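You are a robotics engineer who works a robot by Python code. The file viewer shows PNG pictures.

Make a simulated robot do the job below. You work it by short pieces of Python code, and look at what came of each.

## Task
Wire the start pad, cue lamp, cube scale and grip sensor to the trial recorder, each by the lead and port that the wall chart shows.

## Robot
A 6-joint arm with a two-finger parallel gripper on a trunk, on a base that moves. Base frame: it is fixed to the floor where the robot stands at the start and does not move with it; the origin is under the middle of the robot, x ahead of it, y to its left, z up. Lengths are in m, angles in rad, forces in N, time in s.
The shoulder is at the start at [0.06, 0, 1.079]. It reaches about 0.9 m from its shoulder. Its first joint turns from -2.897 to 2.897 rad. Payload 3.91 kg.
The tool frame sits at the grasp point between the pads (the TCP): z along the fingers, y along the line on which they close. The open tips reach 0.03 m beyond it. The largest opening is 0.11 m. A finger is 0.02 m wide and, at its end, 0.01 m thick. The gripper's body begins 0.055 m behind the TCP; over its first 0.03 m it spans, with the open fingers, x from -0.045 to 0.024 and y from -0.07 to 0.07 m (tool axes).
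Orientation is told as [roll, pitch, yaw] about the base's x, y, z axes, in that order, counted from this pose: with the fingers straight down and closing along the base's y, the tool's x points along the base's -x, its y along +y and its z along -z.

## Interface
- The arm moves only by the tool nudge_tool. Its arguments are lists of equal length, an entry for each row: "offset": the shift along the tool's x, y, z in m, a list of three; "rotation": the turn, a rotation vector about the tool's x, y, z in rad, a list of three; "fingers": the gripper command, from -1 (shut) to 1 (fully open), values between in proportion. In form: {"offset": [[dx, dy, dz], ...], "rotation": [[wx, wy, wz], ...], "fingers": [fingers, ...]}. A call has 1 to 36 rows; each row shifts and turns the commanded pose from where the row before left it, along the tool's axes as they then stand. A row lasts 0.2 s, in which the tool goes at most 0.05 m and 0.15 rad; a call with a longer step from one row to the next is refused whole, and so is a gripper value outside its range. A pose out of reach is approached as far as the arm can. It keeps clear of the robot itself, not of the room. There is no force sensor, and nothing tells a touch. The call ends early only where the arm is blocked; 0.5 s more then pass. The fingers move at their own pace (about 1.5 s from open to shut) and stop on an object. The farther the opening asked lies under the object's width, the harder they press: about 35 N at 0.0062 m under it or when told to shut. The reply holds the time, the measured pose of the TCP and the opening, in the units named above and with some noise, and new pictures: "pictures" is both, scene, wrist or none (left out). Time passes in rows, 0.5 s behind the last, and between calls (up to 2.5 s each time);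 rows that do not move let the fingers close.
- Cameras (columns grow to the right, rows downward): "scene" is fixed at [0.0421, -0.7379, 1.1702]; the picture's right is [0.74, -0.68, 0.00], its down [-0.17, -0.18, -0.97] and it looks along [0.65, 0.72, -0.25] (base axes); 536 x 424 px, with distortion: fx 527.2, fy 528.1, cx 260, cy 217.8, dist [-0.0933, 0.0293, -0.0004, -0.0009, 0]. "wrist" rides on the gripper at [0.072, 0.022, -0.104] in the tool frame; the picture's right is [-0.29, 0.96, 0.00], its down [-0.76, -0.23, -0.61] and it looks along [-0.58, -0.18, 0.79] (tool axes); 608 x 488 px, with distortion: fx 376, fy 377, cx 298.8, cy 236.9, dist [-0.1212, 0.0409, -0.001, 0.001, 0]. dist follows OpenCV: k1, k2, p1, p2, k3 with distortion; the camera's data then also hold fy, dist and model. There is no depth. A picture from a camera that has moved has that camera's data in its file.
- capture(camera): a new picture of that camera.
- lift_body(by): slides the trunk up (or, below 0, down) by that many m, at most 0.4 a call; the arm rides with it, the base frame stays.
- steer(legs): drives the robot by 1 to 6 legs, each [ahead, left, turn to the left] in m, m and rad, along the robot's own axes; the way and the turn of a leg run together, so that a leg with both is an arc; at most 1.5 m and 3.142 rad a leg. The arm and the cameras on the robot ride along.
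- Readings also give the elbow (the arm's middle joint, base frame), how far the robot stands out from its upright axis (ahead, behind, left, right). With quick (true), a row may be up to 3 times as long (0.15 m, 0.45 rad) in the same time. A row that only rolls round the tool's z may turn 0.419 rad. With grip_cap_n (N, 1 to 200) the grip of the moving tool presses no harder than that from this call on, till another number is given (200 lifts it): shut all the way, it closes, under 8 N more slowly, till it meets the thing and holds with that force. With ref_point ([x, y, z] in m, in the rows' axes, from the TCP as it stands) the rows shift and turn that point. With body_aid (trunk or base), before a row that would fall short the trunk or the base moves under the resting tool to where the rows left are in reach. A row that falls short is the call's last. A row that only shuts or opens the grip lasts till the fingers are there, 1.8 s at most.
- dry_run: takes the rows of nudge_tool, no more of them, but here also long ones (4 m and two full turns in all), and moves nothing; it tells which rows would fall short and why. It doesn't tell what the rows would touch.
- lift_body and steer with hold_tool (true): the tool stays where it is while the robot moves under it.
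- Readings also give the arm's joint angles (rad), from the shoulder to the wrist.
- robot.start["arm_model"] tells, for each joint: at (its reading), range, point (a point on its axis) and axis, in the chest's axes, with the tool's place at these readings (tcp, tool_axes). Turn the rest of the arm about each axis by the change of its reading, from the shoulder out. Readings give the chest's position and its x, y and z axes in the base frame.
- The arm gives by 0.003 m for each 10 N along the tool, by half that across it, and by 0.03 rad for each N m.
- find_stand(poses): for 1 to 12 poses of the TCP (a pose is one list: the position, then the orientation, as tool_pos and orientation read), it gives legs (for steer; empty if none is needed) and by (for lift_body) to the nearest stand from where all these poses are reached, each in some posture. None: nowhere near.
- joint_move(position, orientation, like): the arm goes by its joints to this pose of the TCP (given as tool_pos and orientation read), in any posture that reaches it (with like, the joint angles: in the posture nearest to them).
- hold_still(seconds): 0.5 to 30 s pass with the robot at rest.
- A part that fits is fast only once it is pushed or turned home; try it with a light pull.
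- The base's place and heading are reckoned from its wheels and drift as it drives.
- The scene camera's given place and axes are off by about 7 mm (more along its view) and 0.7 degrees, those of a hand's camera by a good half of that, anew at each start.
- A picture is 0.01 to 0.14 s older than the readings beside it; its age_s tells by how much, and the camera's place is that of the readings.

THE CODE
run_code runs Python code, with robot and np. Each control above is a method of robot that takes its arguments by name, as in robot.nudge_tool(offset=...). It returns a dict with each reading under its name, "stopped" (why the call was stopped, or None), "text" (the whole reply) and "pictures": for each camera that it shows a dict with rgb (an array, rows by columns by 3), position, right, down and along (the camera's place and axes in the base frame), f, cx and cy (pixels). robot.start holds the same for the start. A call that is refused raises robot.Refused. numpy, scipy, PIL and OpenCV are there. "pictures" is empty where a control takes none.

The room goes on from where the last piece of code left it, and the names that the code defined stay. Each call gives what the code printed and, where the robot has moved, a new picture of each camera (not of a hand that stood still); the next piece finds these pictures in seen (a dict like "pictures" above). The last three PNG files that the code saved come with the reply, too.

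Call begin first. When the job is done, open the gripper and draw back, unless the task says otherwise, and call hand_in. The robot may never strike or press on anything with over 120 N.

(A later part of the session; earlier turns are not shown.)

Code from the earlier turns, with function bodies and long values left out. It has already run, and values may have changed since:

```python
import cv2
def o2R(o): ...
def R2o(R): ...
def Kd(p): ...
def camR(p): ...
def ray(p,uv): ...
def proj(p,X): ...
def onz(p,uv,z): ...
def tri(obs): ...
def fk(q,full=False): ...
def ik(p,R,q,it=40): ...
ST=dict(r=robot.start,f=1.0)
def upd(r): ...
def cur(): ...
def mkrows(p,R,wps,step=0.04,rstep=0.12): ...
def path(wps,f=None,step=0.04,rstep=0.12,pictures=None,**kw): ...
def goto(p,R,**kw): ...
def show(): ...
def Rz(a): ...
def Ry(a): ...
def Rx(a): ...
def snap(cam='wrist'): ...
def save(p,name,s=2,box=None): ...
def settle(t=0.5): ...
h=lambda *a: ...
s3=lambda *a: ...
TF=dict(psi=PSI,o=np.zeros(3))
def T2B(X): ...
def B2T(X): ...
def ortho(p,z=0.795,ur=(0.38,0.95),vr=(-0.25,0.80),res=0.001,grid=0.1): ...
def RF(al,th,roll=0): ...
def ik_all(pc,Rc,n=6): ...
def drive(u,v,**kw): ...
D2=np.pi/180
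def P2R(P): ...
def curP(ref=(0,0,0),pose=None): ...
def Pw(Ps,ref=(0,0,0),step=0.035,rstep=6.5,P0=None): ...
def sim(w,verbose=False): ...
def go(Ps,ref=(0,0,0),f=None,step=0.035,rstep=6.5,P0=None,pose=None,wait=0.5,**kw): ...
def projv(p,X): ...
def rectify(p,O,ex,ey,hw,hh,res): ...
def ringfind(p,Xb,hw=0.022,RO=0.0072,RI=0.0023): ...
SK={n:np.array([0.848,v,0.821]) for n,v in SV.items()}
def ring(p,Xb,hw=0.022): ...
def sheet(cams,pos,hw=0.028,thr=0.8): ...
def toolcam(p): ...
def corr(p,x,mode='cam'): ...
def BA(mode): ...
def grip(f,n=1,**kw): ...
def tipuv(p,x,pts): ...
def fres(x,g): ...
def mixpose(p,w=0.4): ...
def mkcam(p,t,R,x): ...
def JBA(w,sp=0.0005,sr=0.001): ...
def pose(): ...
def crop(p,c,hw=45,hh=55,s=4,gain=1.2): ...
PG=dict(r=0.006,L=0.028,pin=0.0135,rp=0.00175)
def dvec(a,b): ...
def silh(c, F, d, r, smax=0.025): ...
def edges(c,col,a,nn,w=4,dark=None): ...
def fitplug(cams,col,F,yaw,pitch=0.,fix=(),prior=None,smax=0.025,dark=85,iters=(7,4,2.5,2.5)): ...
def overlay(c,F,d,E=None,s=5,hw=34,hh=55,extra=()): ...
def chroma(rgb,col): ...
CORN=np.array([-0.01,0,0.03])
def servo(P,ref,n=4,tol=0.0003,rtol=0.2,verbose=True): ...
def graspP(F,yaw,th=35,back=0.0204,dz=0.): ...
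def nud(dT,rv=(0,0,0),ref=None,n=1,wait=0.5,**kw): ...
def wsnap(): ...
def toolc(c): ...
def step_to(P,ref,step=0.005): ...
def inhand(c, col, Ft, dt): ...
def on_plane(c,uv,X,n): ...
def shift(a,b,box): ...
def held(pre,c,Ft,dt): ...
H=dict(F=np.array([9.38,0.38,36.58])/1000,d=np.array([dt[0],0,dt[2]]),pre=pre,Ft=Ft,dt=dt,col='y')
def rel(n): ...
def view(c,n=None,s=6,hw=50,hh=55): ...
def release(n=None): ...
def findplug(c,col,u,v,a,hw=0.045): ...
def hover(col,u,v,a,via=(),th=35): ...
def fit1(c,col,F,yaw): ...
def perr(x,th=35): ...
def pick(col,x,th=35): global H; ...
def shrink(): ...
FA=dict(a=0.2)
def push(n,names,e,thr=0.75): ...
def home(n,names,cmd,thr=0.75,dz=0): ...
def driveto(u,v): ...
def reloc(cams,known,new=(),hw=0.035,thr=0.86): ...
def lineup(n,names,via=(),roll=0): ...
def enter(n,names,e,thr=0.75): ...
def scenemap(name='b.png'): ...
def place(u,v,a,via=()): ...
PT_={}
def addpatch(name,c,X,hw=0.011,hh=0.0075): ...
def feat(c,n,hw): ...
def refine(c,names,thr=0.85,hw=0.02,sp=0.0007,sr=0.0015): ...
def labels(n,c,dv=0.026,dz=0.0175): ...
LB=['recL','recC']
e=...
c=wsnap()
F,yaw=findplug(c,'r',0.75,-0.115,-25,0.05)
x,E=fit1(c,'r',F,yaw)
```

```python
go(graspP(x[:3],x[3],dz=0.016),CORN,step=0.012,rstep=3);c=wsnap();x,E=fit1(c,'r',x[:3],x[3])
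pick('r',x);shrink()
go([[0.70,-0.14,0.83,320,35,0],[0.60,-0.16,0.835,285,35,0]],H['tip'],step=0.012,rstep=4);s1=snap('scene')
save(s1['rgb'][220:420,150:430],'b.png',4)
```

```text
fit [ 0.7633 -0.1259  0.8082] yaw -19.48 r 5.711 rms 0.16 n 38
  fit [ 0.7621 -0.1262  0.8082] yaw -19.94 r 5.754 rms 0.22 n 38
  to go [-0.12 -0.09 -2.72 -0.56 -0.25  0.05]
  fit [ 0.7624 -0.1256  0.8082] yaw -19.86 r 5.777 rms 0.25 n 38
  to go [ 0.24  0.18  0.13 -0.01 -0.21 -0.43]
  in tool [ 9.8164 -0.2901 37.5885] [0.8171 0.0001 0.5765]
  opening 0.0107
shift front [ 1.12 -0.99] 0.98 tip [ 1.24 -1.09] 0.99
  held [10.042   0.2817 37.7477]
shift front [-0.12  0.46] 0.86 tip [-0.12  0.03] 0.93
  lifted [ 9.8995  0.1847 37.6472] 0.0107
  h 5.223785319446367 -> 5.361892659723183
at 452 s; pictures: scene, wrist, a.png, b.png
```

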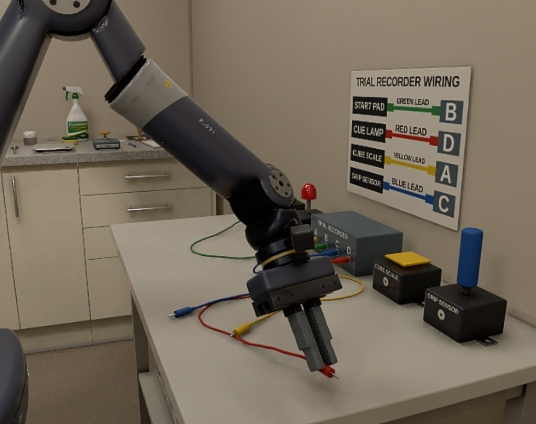

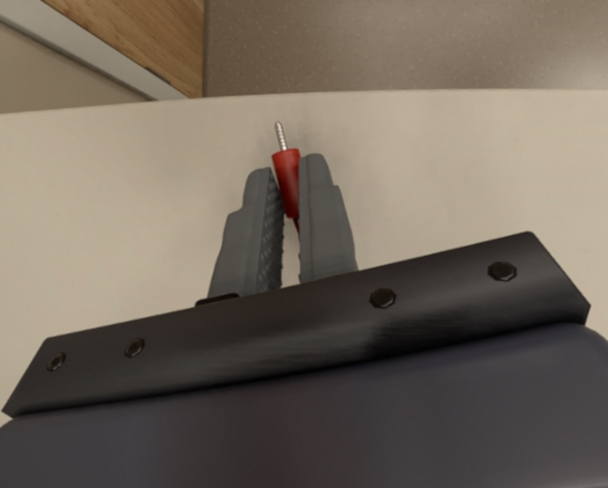

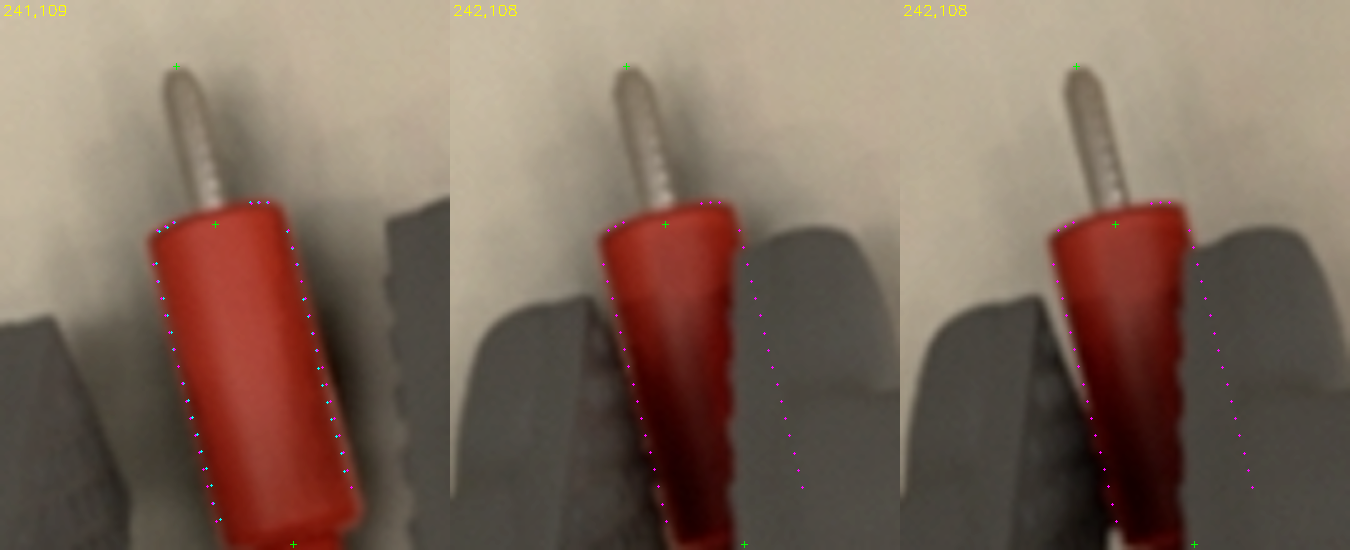

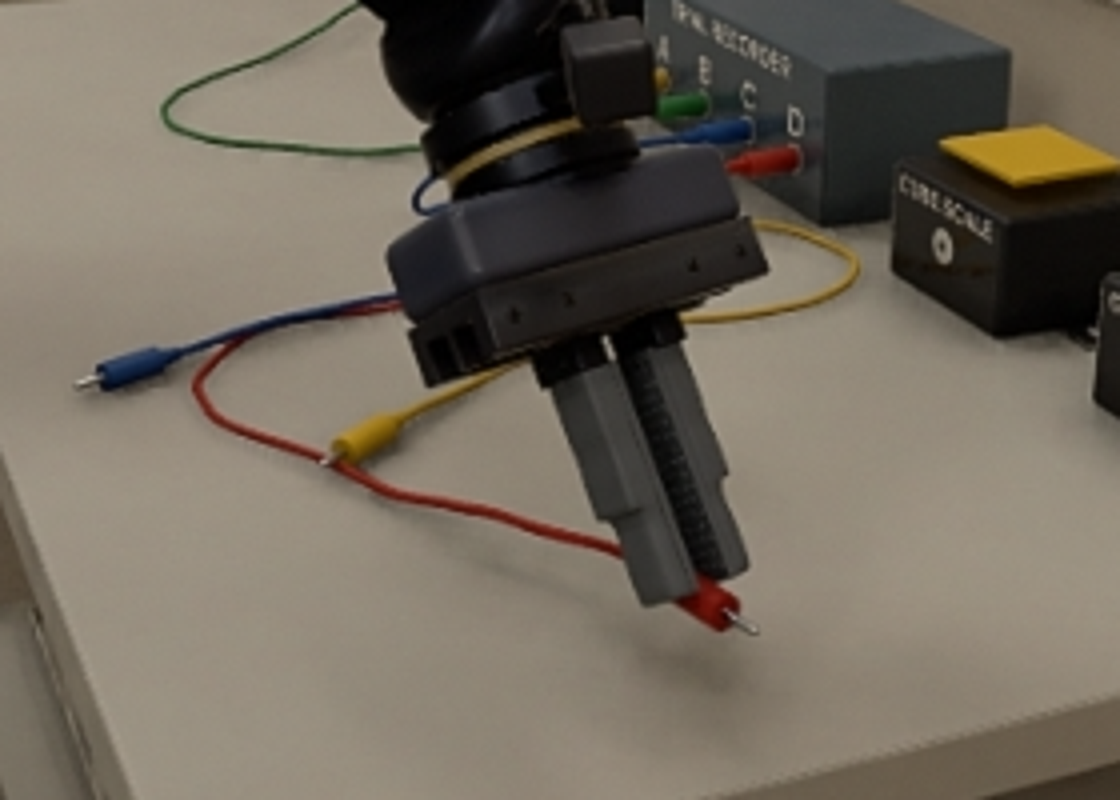

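```python
go([[0.52,-0.17,0.835,260,35,0],[0.44,-0.12,0.84,235,35,0]],H['tip'],step=0.012,rstep=4);s1=snap('scene')
go([[0.43,-0.08,0.93,220,35,0],[0.45,-0.03,1.02,205,35,0]],H['tip'],step=0.015,rstep=4);s2=snap('scene')
save(np.hstack([s1['rgb'][150:420,100:400],s2['rgb'][150:420,100:400]]),'b.png',2.5)
```

```text
at 460 s; pictures: scene, wrist, b.png
```

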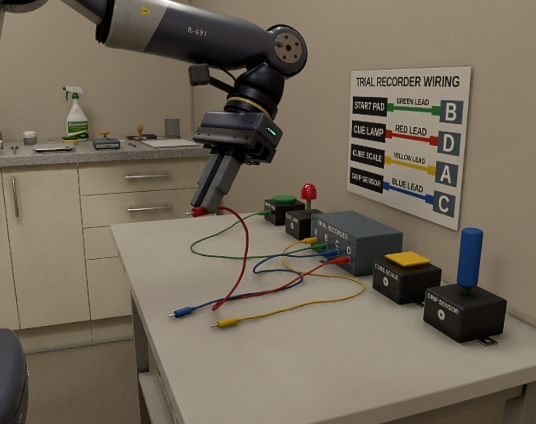

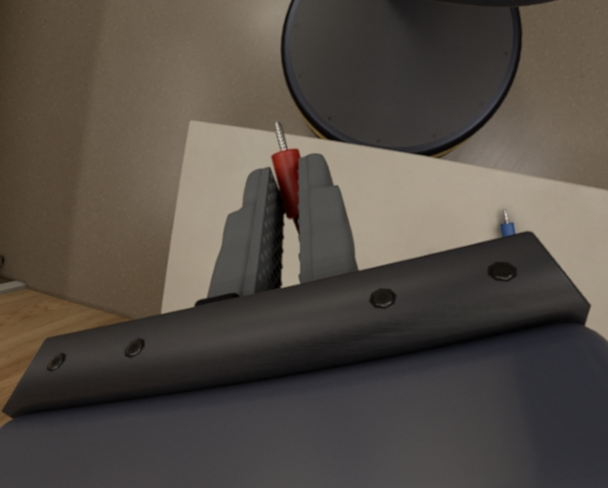

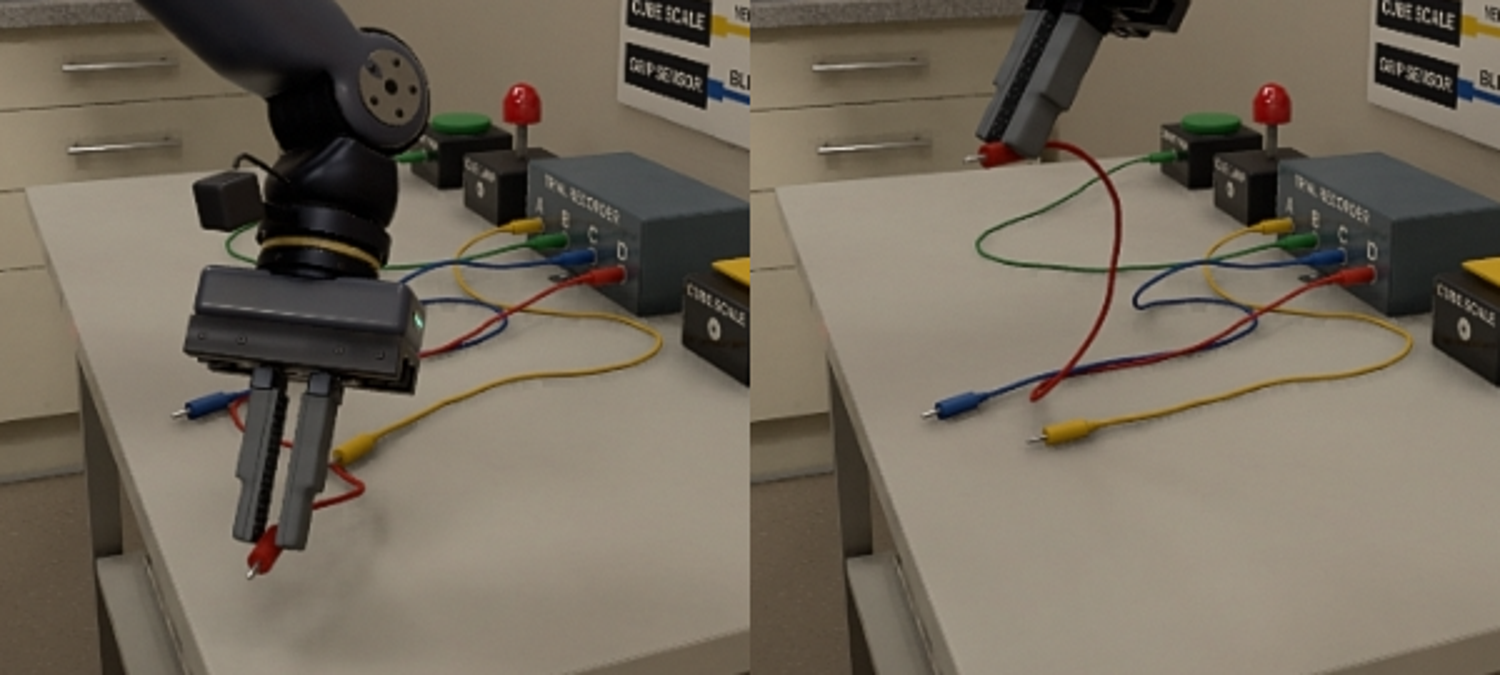

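```python
go([[0.47,0.02,1.12,185,15,0],[0.47,0.05,1.17,165,10,0]],H['tip'],step=0.02,rstep=5);s1=snap('scene')
driveto(0.06,0.30);print(curP(H['tip']));s2=snap('scene')
go([[0.50,0.40,1.12,120,15,0],[0.55,0.46,1.04,90,25,0]],H['tip'],step=0.02,rstep=5);s3_=snap('scene')
save(np.hstack([s['rgb'][60:380,110:380] for s in (s1,s2,s3_)]),'b.png',1.8)
```

```text
bad [0.499  0.0105 1.1211] [-0.02  0.42  0.    1.1  -0.08  2.   -0.2 ] 0.0
bad [0.5009 0.0164 1.1399] [-0.02  0.39  0.    1.06 -0.04  2.   -0.14] 0.0
bad [0.5025 0.0225 1.1586] [-0.03  0.37  0.    1.03 -0.02  2.   -0.07] 0.0
bad [0.502  0.0263 1.1691] [-0.03  0.36  0.    1.01  0.    2.02  0.  ] 0.0
bad [0.5012 0.0301 1.1797] [-0.03  0.35  0.    0.98  0.02  2.03  0.08] 0.0
bad [0.5003 0.034  1.1902] [-0.03  0.35  0.    0.96  0.04  2.04  0.16] 0.0
bad [0.4993 0.038  1.2007] [-0.04  0.34  0.    0.93  0.05  2.06  0.24] 0.0
bad [0.4981 0.0422 1.2113] [-0.04  0.33  0.    0.91  0.06  2.07  0.32] 0.0
Traceback (most recent call last):
  File "code71", line 2, in <module>
    go([[0.47,0.02,1.12,185,15,0],[0.47,0.05,1.17,165,10,0]],H['tip'],step=0.02,rstep=5);s1=snap('scene')
    ~~^^^^^^^^^^^^^^^^^^^^^^^^^^^^^^^^^^^^^^^^^^^^^^^^^^^^^^^^^^^^^^^^^^^^^^^^^^^^^^^^^^
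  File "code12", line 33, in go
    if not ok or mx>0.5: raise RuntimeError('path not feasible %s %s'%(q.round(2),mx))
                         ^^^^^^^^^^^^^^^^^^^^^^^^^^^^^^^^^^^^^^^^^^^^^^^^^^^^^^^^^^^^^
RuntimeError: path not feasible [-0.04  0.33  0.    0.91  0.06  2.07  0.32] 0.0811171924023199
at 460 s; pictures: none, as the robot has not moved
```

```python
go([[0.47,0.0,1.07,195,10,0],[0.48,0.05,1.16,165,0,0]],H['tip'],step=0.02,rstep=5);s1=snap('scene')
driveto(0.06,0.30);print(curP(H['tip']));s2=snap('scene')
go([[0.51,0.40,1.11,120,10,0],[0.55,0.46,1.04,90,25,0]],H['tip'],step=0.02,rstep=5);s3_=snap('scene')
save(np.hstack([s['rgb'][60:380,110:380] for s in (s1,s2,s3_)]),'b.png',1.8)
```

```text
base [0.0602 0.2965] 0.0012170270871512123
[  0.484    0.3299   1.1602 165.4023  -0.0573  -0.2865]
at 471 s; pictures: scene, wrist, b.png
```

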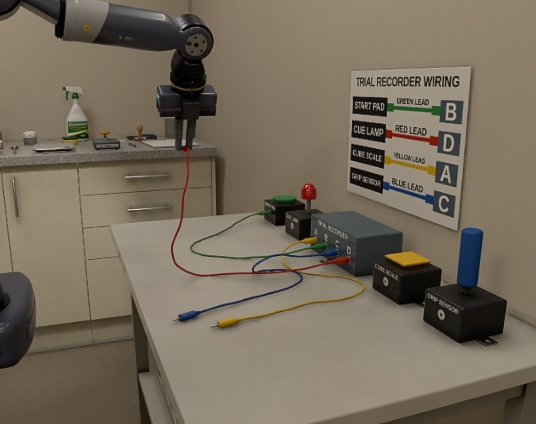

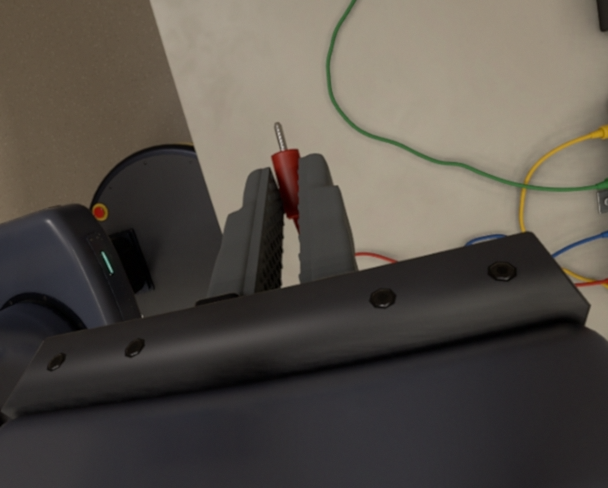

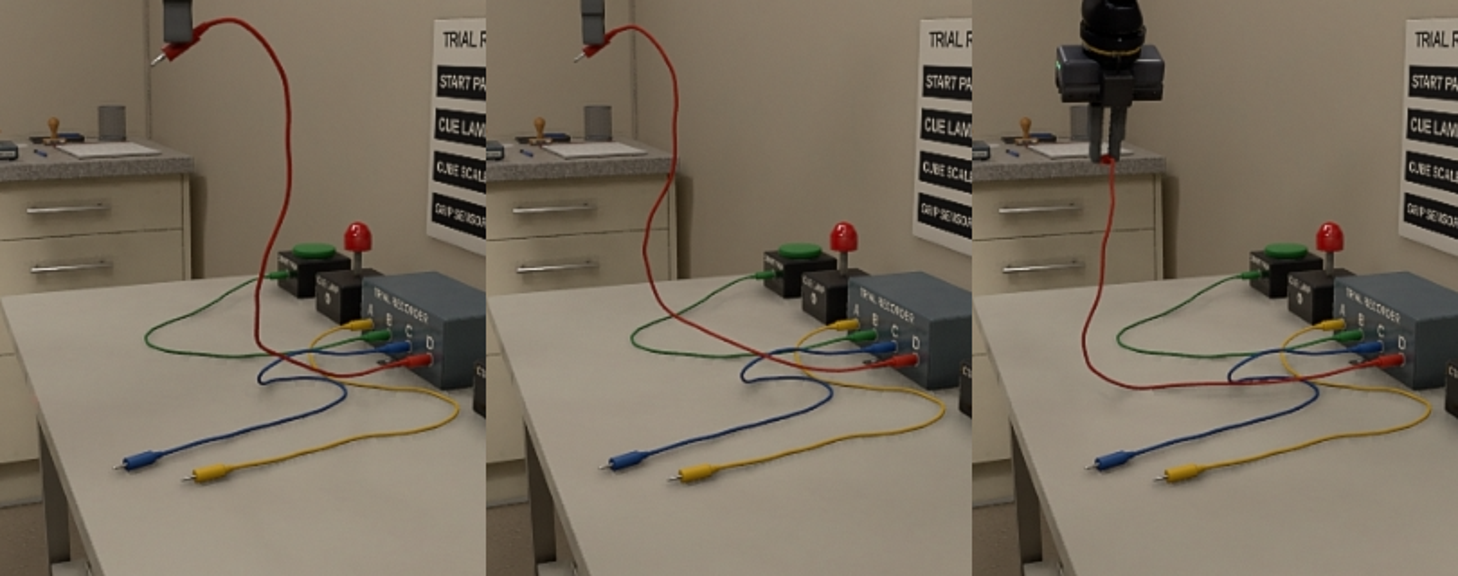

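```python
def driveto(u,v,**kw):
    x,y,hd=ST['r']['robot x, y, heading']
    d=Rz(-hd)@(T2B([u,v,0])-np.array([x,y,0]));d[2]=0
    upd(robot.steer(legs=[[float(d[0]),float(d[1]),float(TF['psi']-hd)]],**kw));settle(1.0)
    x,y,hd=ST['r']['robot x, y, heading'];print('base',B2T([x,y,0])[:2],hd-TF['psi'])
driveto(0.06,0.64,hold_tool=True);print(curP(H['tip']));show()
VV=[]
go([0.64,0.52,0.97,45,35,0],H['tip'],step=0.02,rstep=5)
for P in [[0.73,0.53,0.90,15,42,0],[0.77,0.55,0.87,8,40,0],[0.78,0.52,0.85,3,37,0]]:
    go(P,H['tip'],step=0.02,rstep=5);VV.append(wsnap())
save(reloc(VV,['lamp']),'c.png',1)
```

```text
base [0.0576 0.6397] -0.004782972912848793
[ 0.5473  0.4606  1.0404 89.5842 25.0384 -0.1557]
t 479.6 pos [0.6612, 0.1808, 1.0728] ori [0.003, 0.437, -1.958] open 0.0105 q [0.616, 0.634, 0.0, 0.939, 0.365, 1.813, 1.0] base [0.2884, 0.5651, -0.386] chest [0.2886, 0.5688, 0.9792]
reloc: obs [(1, 'lamp'), (2, 'lamp')] cost 1.3 shift [ 2.761  10.4135  0.1088 -0.    ]
at 489 s; pictures: scene, wrist, c.png
```

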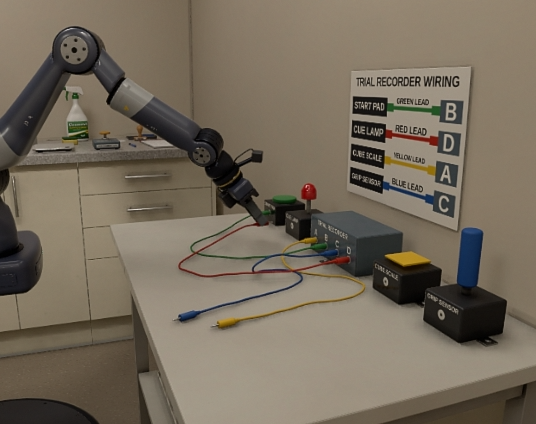

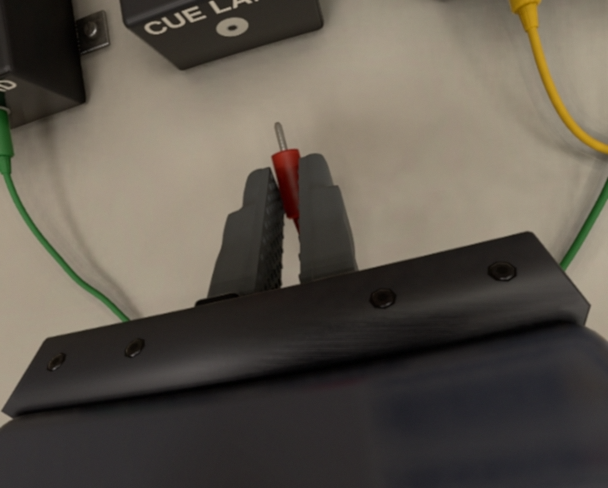

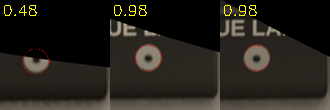

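```python
OFF=np.array([-0.2,0.9])
e=lineup('lamp',['lamp']);LB=labels('lamp',ST['w'],0.024,0.019)
save(np.hstack([PT_[k] for k in LB]).astype('u1'),'c.png',2)
```

```text
feats lamp:0.97 corr [0.1 0.7 0.1] cost 1.1  tip rel. to lamp [-24.83   2.15   1.25   0.3   35.32   0.04]
shift front [-0.65  0.94] 0.92 tip [-0.61  0.1 ] 0.85
  slip [-0.2518 -0.3708 -0.1777]
  feats lamp:0.96 corr [ 0.1 -0.2  0. ] cost 0.1  tip rel. to lamp [-7.8  -1.59  0.34  0.28 35.32 -0.05]
  feats lamp:0.95 corr [-0.2  0.1 -0.1] cost 0.1  tip rel. to lamp [-5.76 -0.85  1.87  0.23 35.41  0.04]
  feats lamp:0.94 corr [0.1 0.9 0.2] cost 1.9  tip rel. to lamp [-2.88 -0.18  1.93  0.26 35.36  0.05]
at 494 s; pictures: scene, wrist, a.png, c.png
```

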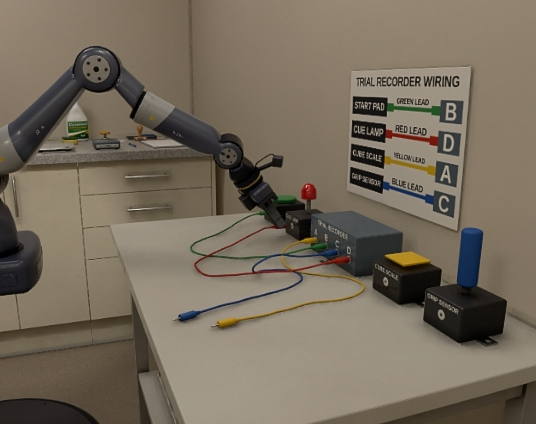

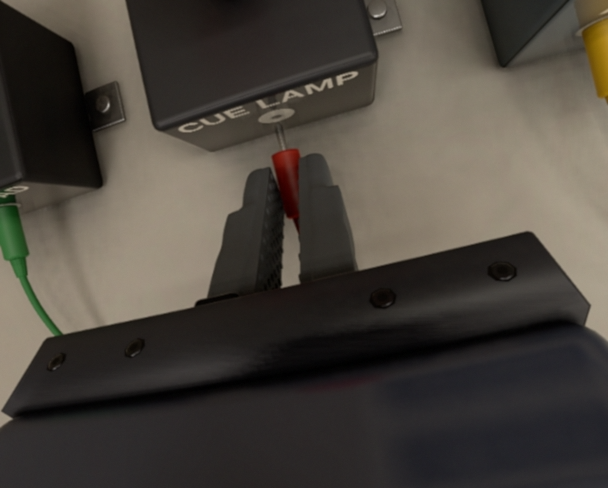

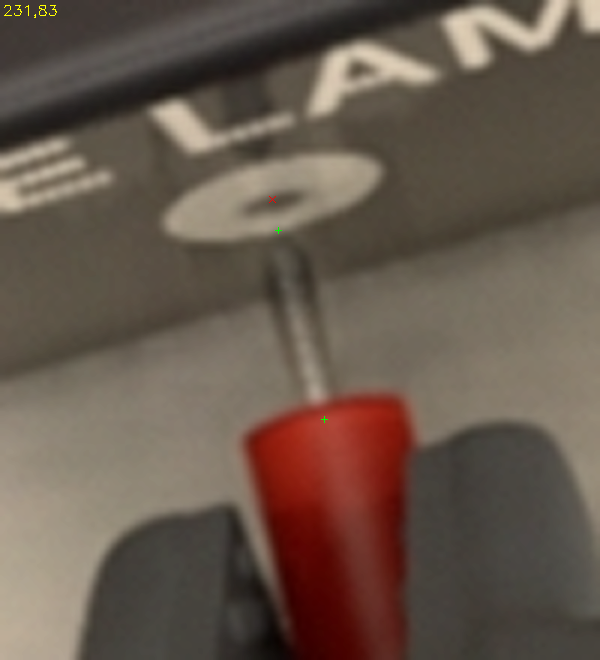

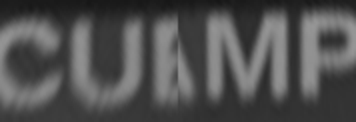

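```python
e=enter('lamp',LB,e)
if e[0]>2.8: e=home('lamp',LB,5.5)
```

```text
feats lampL:0.99 lampR:0.99 corr [ 0.1 -0.1  0.1] cost 0.3  tip rel. to lamp [ 1.65 -0.06  0.28  0.2  35.47 -0.  ]
  feats lampL:0.98 lampR:0.99 corr [-0.4  0.8 -0. ] cost 1.4  tip rel. to lamp [ 3.87 -0.08  0.29  0.14 35.49 -0.01]
  feats lampL:0.97 lampR:0.97 corr [-0.9  0.6 -0.9] cost 4.7cmd 10.0  tip rel. to lamp [ 7.4  -0.12  0.37  0.26 35.36 -0.04]
  feats lampL:0.95 lampR:0.96 corr [-0.8  1.  -0. ] cost 4.1cmd 15.0  tip rel. to lamp [ 9.51  0.03 -0.18  0.33 34.54  0.04]
  feats lampL:0.92 lampR:0.95 corr [-0.7  0.8 -0.4] cost 3.6cmd 18.5  tip rel. to lamp [13.91  0.06 -0.1   0.39 34.62  0.08]
  feats lampL:0.91 lampR:0.95 corr [-0.4  0.2 -1.1] cost 5.4cmd 21.0  tip rel. to lamp [13.91  0.07 -0.03  0.48 34.18  0.19]
  feats lampL:0.93 lampR:0.96 corr [-0.4  0.5 -0.6] cost 2.7cmd 15.0  tip rel. to lamp [13.89  0.05  0.06  0.38 34.91 -0.  ]
  feats lampL:0.94 lampR:0.96 corr [-0.5  1.  -0.5] cost 4.8cmd 12.5  tip rel. to lamp [13.85  0.05  0.11  0.45 35.42  0.08]
at 505 s; pictures: scene, wrist, b.png, a.png
```

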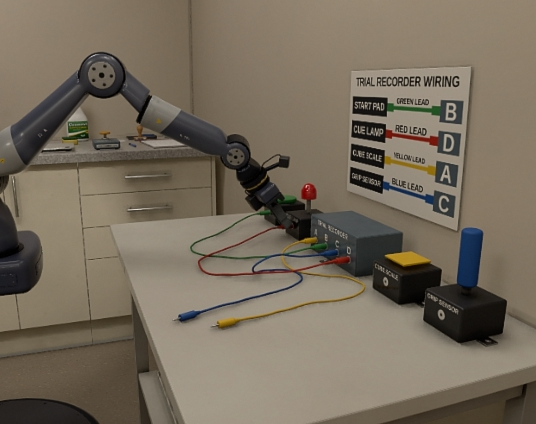

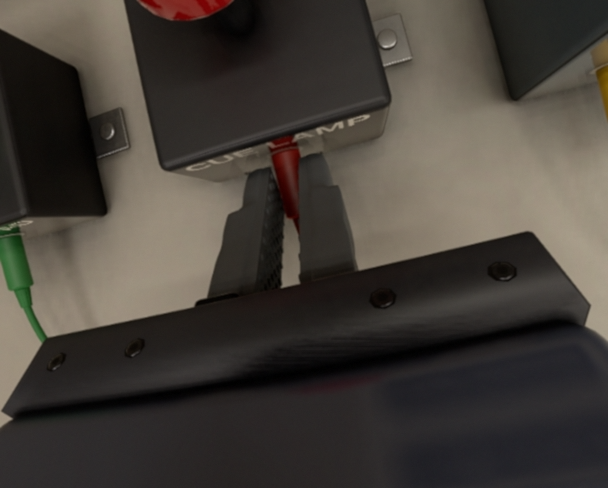

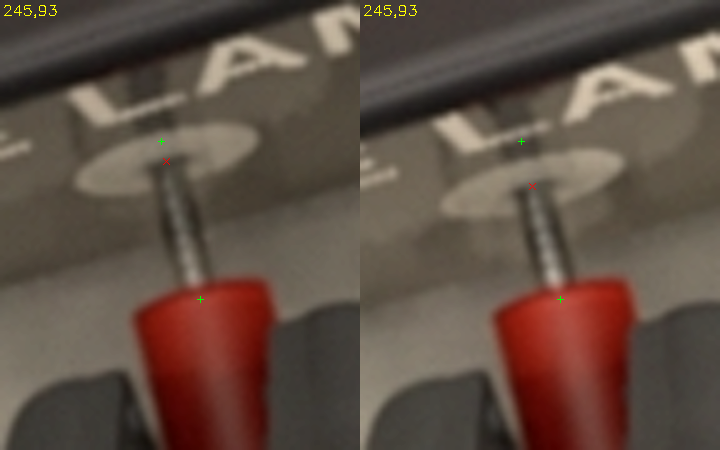

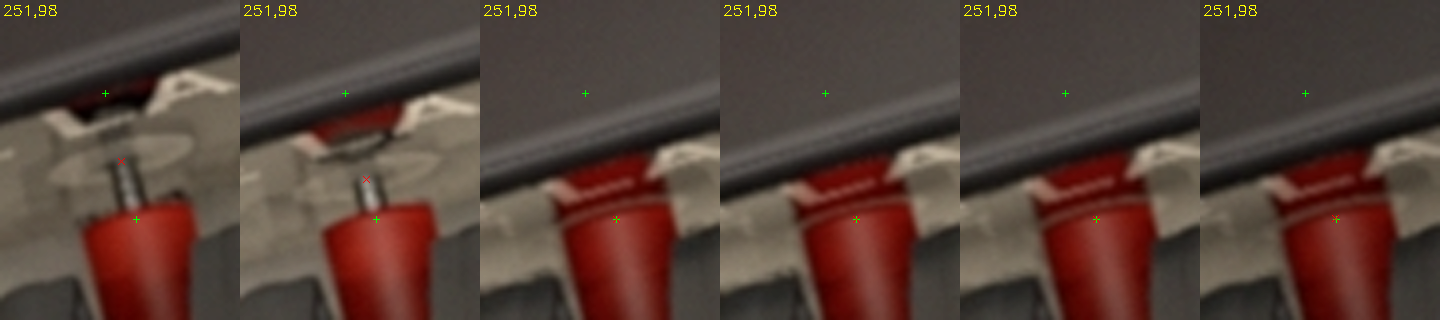

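```python
nud([0.0025,0,0],n=2);c=release();save(c,'a.png',2,(130,0,480,300))
go([[0.70,0.55,0.98,15,35,0],[0.56,0.62,1.06,120,10,0],[0.52,0.62,1.08,200,0,0]])
driveto(0.06,0.0);scenemap()
go([0.30,-0.35,1.12,150,0,0]);c=wsnap()
im=c['rgb'].copy()
for a in np.arange(0,360,5):
    uv=projv(c,T2B([0.06+0.33*np.cos(a*D2),-0.17+0.33*np.sin(a*D2),0.0]))
    if np.abs(uv).max()<1000: cv2.circle(im,tuple(uv.astype(int).tolist()),2,(255,0,0),-1)
save(im,'c.png',1.3)
```

```text
base [0.0629 0.017 ] 0.014217027087151612
at 524 s; pictures: scene, wrist, a.png, b.png, c.png
```

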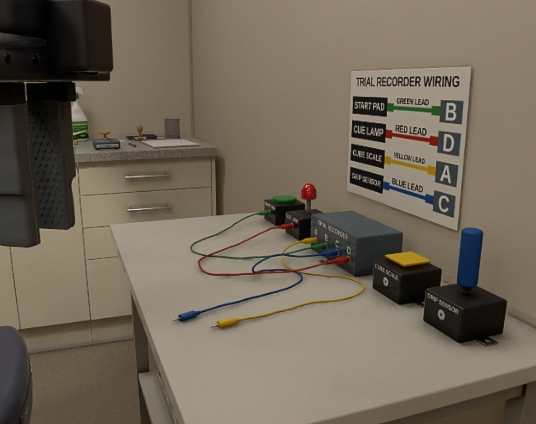

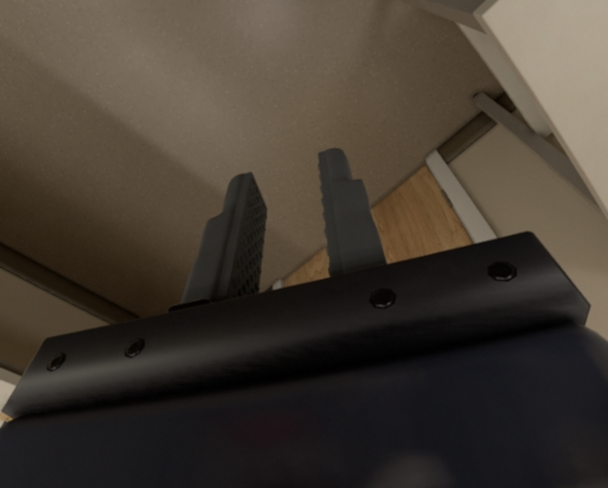

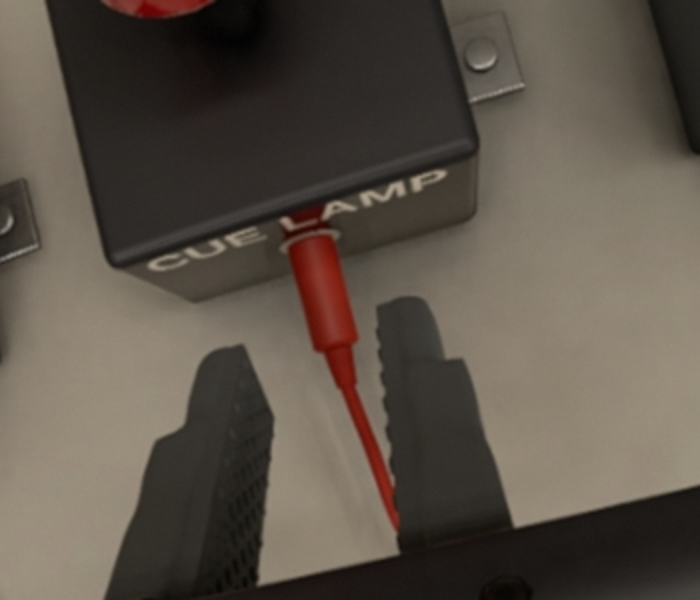

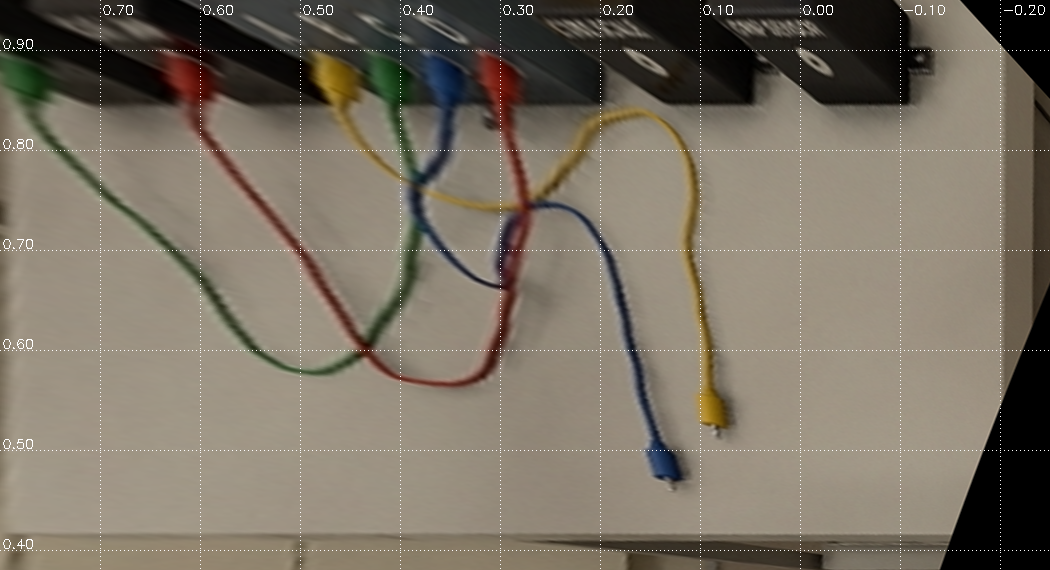

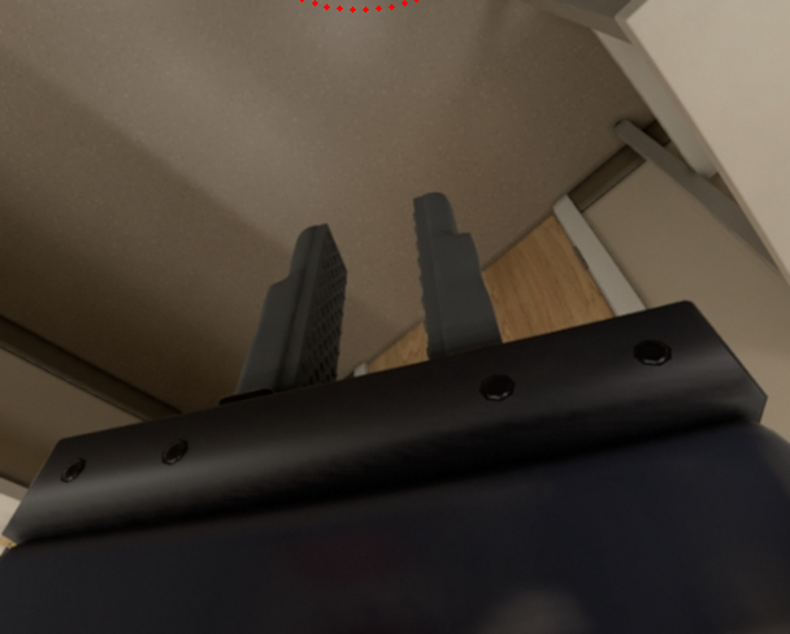

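```python
go([[0.50,-0.05,1.08,250,5,0],[0.60,0.05,1.02,330,35,0]])
driveto(0.06,-0.15);VV=[]
for P in [[0.70,0.05,0.93,358,44,0],[0.75,0.03,0.89,360,40,0],[0.72,-0.02,0.92,355,42,0],[0.77,0.04,0.88,355,38,0],[0.73,0.0,0.92,345,42,0]]:
    try: go(P);VV.append(wsnap())
    except RuntimeError as e: print(e)
save(reloc(VV,['scale'],['grip']),'c.png',1)
x,y,hd=ST['r']['robot x, y, heading'];print('base',B2T([x,y,0])[:2],hd-TF['psi'])
d=SK['scale']-SK['grip'];print(np.degrees(-np.arctan2(d[0],d[1])))
for P in [[0.545,0.10,0.803,185,35,0],[0.495,0.15,0.803,195,35,0]]: print(sim(Pw([[0.58,0.05,0.93,270,30,0],[P[0],P[1],0.88]+P[3:],P],CORN),True))
```

```text
base [ 0.0603 -0.1538] -0.0007829729128484009
reloc: obs [(0, 'scale'), (1, 'scale'), (1, 'grip'), (2, 'scale'), (2, 'grip'), (3, 'scale'), (3, 'grip'), (4, 'scale'), (4, 'grip')] cost 11.1 shift [-1.9795 -5.9405 -0.1679  0.0982]
   grip [ 0.8428 -0.0507  0.83  ]
base [ 0.0599 -0.1475] -0.0008812112712403009
0.5696933296234375
(True, array([-0.4408,  1.1214,  0.    ,  0.8655,  0.1998,  1.7326,  0.3206]), np.float64(0.11263197664192703))
(True, array([-0.5881,  1.0885,  0.    ,  0.9335,  0.1836,  1.7029,  0.2894]), np.float64(0.11263197664192703))
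at 543 s; pictures: scene, wrist, c.png
```

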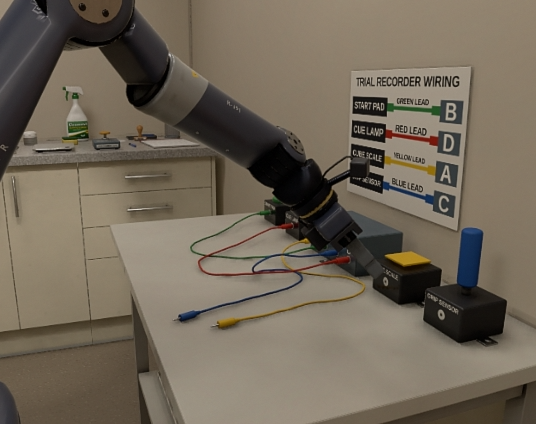

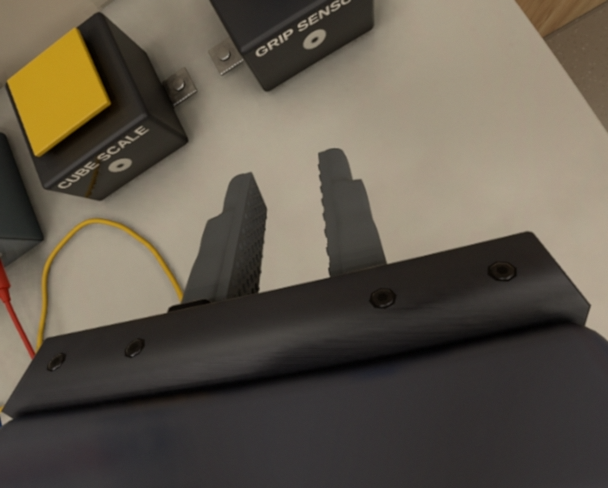

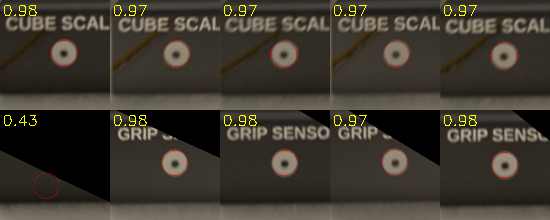

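```python
FA['a']=0.5
x=hover('y',0.52,0.092,187,via=[[0.64,0.03,0.95,320,35,0],[0.56,0.06,0.93,250,30,0]]);pick('y',x);shrink()
```

```text
blob len 30.7 mm [0.5206 0.0847] -170.4448375660275
  fit [0.5209 0.0847 0.8083] yaw -170.59 r 5.927 rms 0.24 n 38
  fit [0.5208 0.086  0.8083] yaw -171.03 r 5.876 rms 0.40 n 38
  fit [0.521  0.0848 0.8083] yaw -169.17 r 6.439 rms 0.87 n 32
  to go [ 0.33  1.35 -2.95  1.63  0.3  -0.01]
  fit [0.5207 0.0851 0.8083] yaw -168.95 r 6.372 rms 0.81 n 37
  to go [-0.64 -0.25  1.31  0.47 -0.12  0.13]
  in tool [10.95   -0.2767 36.8415] [ 0.8179 -0.0082  0.5753]
  opening 0.011
shift front [-0.03 -1.64] 0.99 tip [-0.03 -0.52] 0.96
  held [11.501  -0.1215 37.229 ]
shift front [ 0.05 -0.04] 0.88 tip [-0.15 -0.08] 0.89
  lifted [11.5107 -0.0942 37.2359] 0.011
  h 6.456938728963678 -> 5.978469364481839
at 556 s; pictures: scene, wrist, a.png
```

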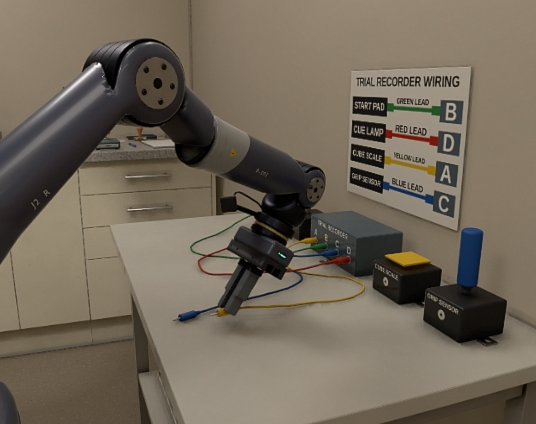

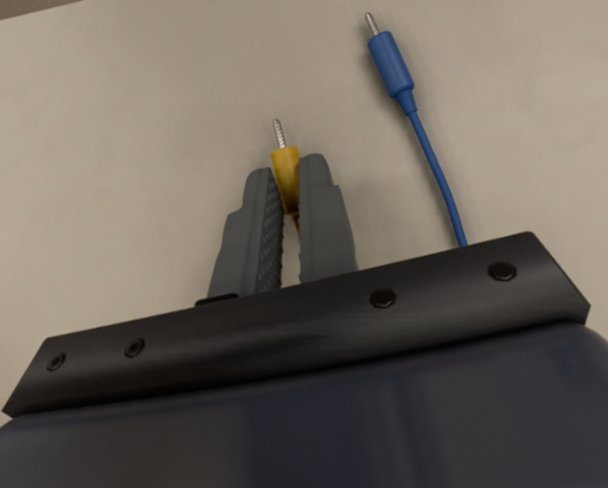

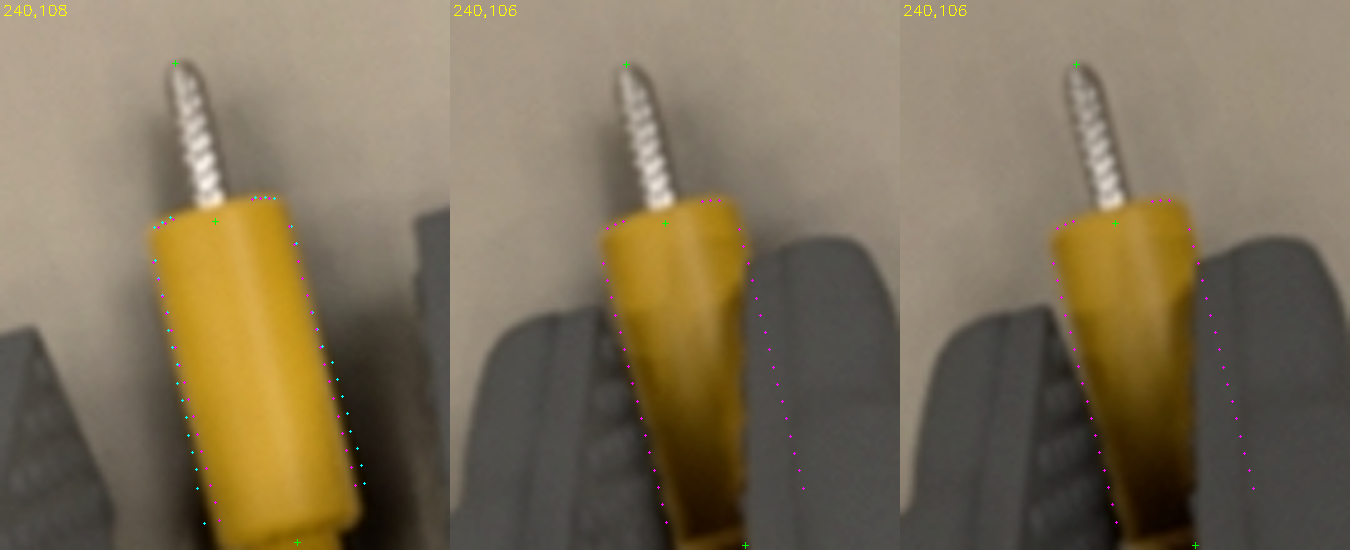

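```python
H['F']=H['F']+[0,0.00025,0];H['tip']=H['F']+PG['pin']*H['d']
go([[0.53,0.0,0.86,230,35,0],[0.60,-0.09,0.86,265,35,0],[0.70,-0.10,0.86,305,35,0]],H['tip'],step=0.015,rstep=5);s1=snap('scene')
e=lineup('scale',['scale'],via=[[0.76,0.0,0.855,340,35,0],[0.79,0.09,0.845,357,35,0]]);LB=labels('scale',ST['w'],0.024,0.019)
save(s1['rgb'][200:420,150:450],'b.png',2)
```

```text
feats scale:0.97 corr [0.7 0.5 0.4] cost 1.7  tip rel. to scale [-22.65   1.81   1.36 360.42  34.96   0.11]
shift front [-5.2  1.4] 0.55 tip [-5.44 -2.2 ] 0.46
  slip [ 0.0343 -2.3196  0.0242]
  feats scale:0.96 corr [0.5 0.9 0.3] cost 2.7  tip rel. to scale [ -9.32  -1.08   1.01 360.48  35.31  -0.14]
  feats scale:0.95 corr [0.6 0.4 0.3] cost 1.2  tip rel. to scale [ -6.06  -0.99   0.04 360.46  35.35  -0.09]
  feats scale:0.94 corr [0.1 1.1 0.2] cost 2.8  tip rel. to scale [ -3.42   0.17   0.87 360.43  35.26  -0.08]
at 570 s; pictures: scene, wrist, a.png, b.png
```

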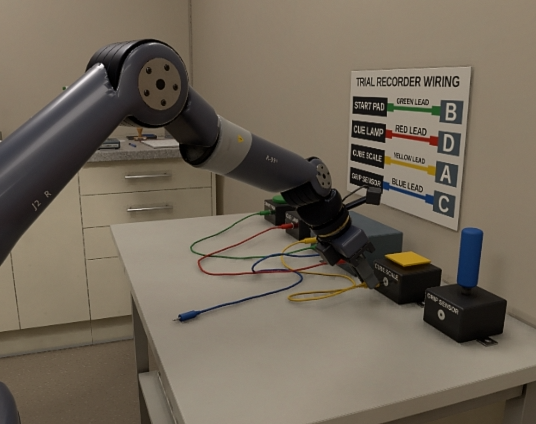

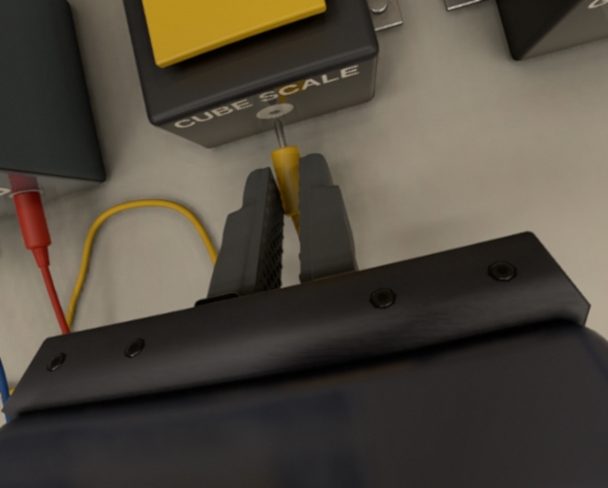

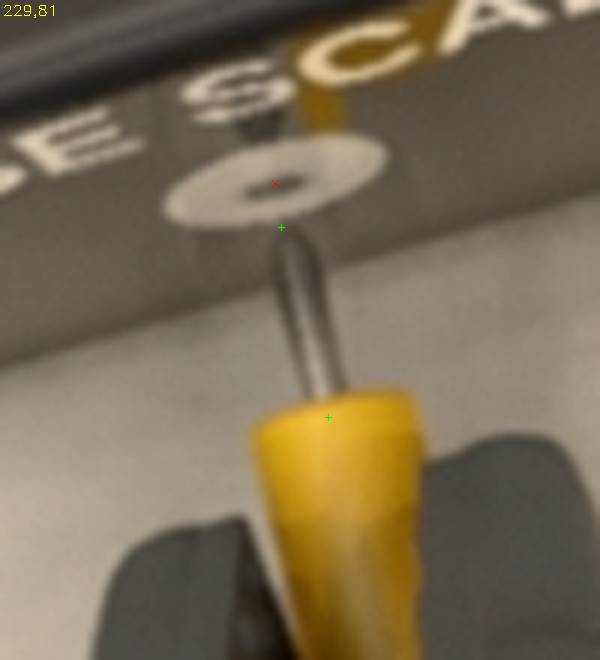

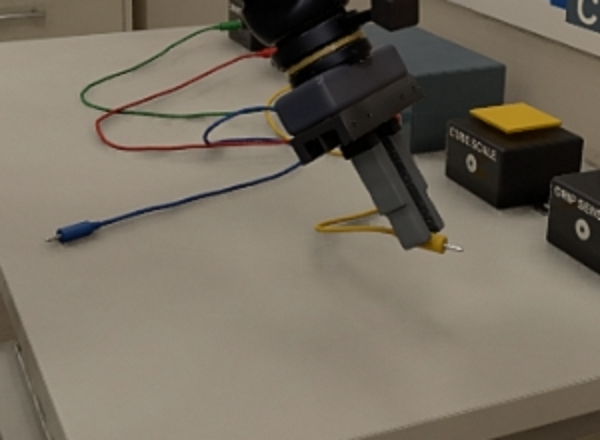

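```python
OFF=np.array([0.1,0.7])
e=enter('scale',LB,e)
if e[0]>2.8: e=home('scale',LB,5.5)
```

```text
feats scaleL:0.97 scaleR:0.97 corr [-1.3  1.   0.3] cost 6.2  tip rel. to scale [  0.15  -0.35  -0.94 360.42  34.85  -0.28]
  feats scaleL:0.97 scaleR:0.98 corr [-0.2  0.1  0.7] cost 1.6  tip rel. to scale [  3.98   0.15   1.49 360.19  35.26  -0.29]
  feats scaleL:0.97 scaleR:0.97 corr [0.4 0.3 0.5] cost 1.2cmd 10.0  tip rel. to scale [  7.82   0.11   1.63 360.33  35.34  -0.18]
  feats scaleL:0.95 scaleR:0.95 corr [0.6 0.8 1.1] cost 5.6cmd 15.0  tip rel. to scale [ 11.59   0.15   1.39 360.32  34.96  -0.23]
  feats scaleL:0.94 scaleR:0.93 corr [-0.  -0.1  0.9] cost 3.5cmd 18.5  tip rel. to scale [ 13.74   0.15   1.44 360.27  34.78  -0.31]
  feats scaleL:0.92 scaleR:0.93 corr [ 0.4 -0.4  0.7] cost 2.2cmd 21.0  tip rel. to scale [ 13.75   0.13   1.29 360.16  34.22  -0.41]
  feats scaleL:0.93 scaleR:0.93 corr [ 0.5 -0.1  0.7] cost 3.3cmd 15.0  tip rel. to scale [ 13.76   0.15   1.39 360.22  35.04  -0.28]
  feats scaleL:0.94 scaleR:0.95 corr [0.1 0.5 0.4] cost 2.6cmd 12.5  tip rel. to scale [ 13.67   0.12   1.48 360.38  35.48  -0.16]
at 581 s; pictures: scene, wrist, b.png, a.png
```

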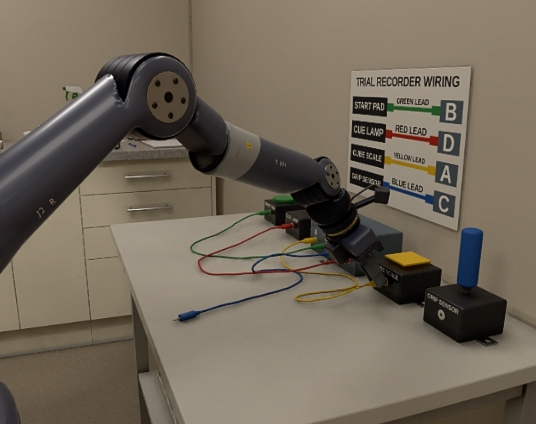

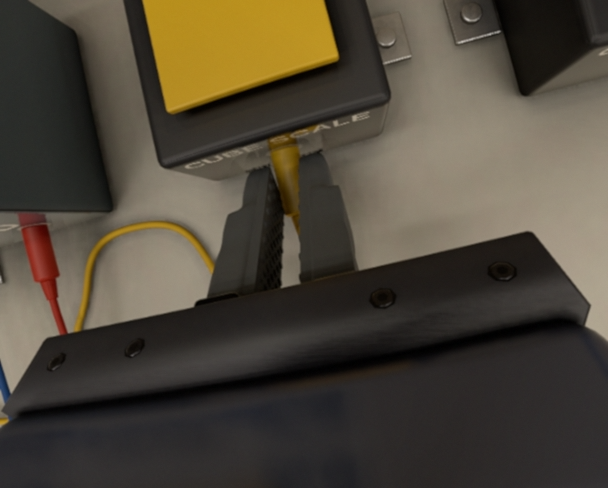

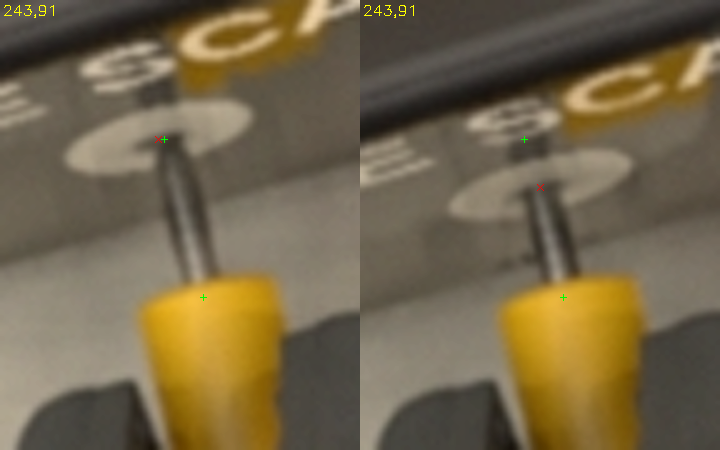

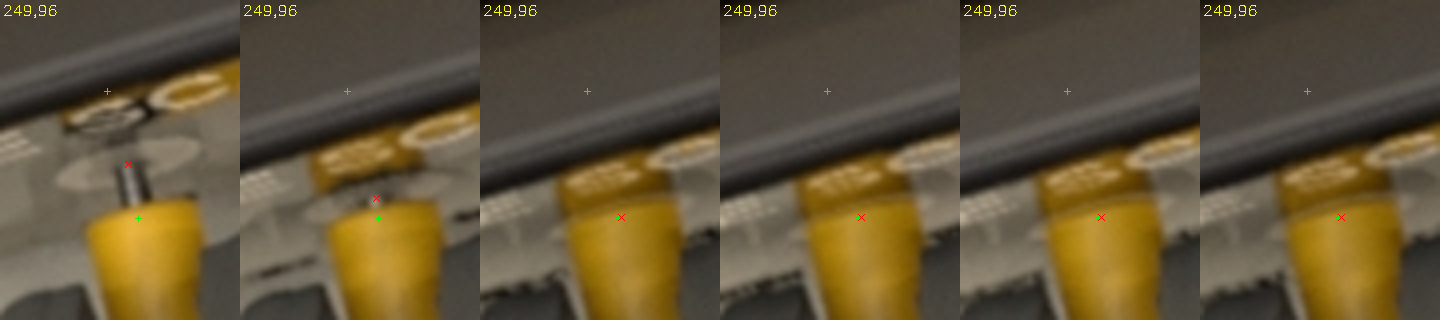

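```python
nud([0.0025,0,0],n=2);c=release();save(c,'b.png',2,(130,0,480,300))
x=hover('b',0.468,0.135,192,via=[[0.72,0.09,0.95,355,35,0],[0.60,0.08,0.96,290,30,0],[0.52,0.12,0.93,220,30,0]])
```

```text
blob len 30.4 mm [0.469  0.1295] -160.50832193705236
  fit [0.4697 0.13   0.8083] yaw -160.94 r 5.690 rms 0.10 n 38
  fit [0.469  0.1296 0.8083] yaw -161.18 r 5.695 rms 0.25 n 38
at 593 s; pictures: scene, wrist, b.png, a.png
```

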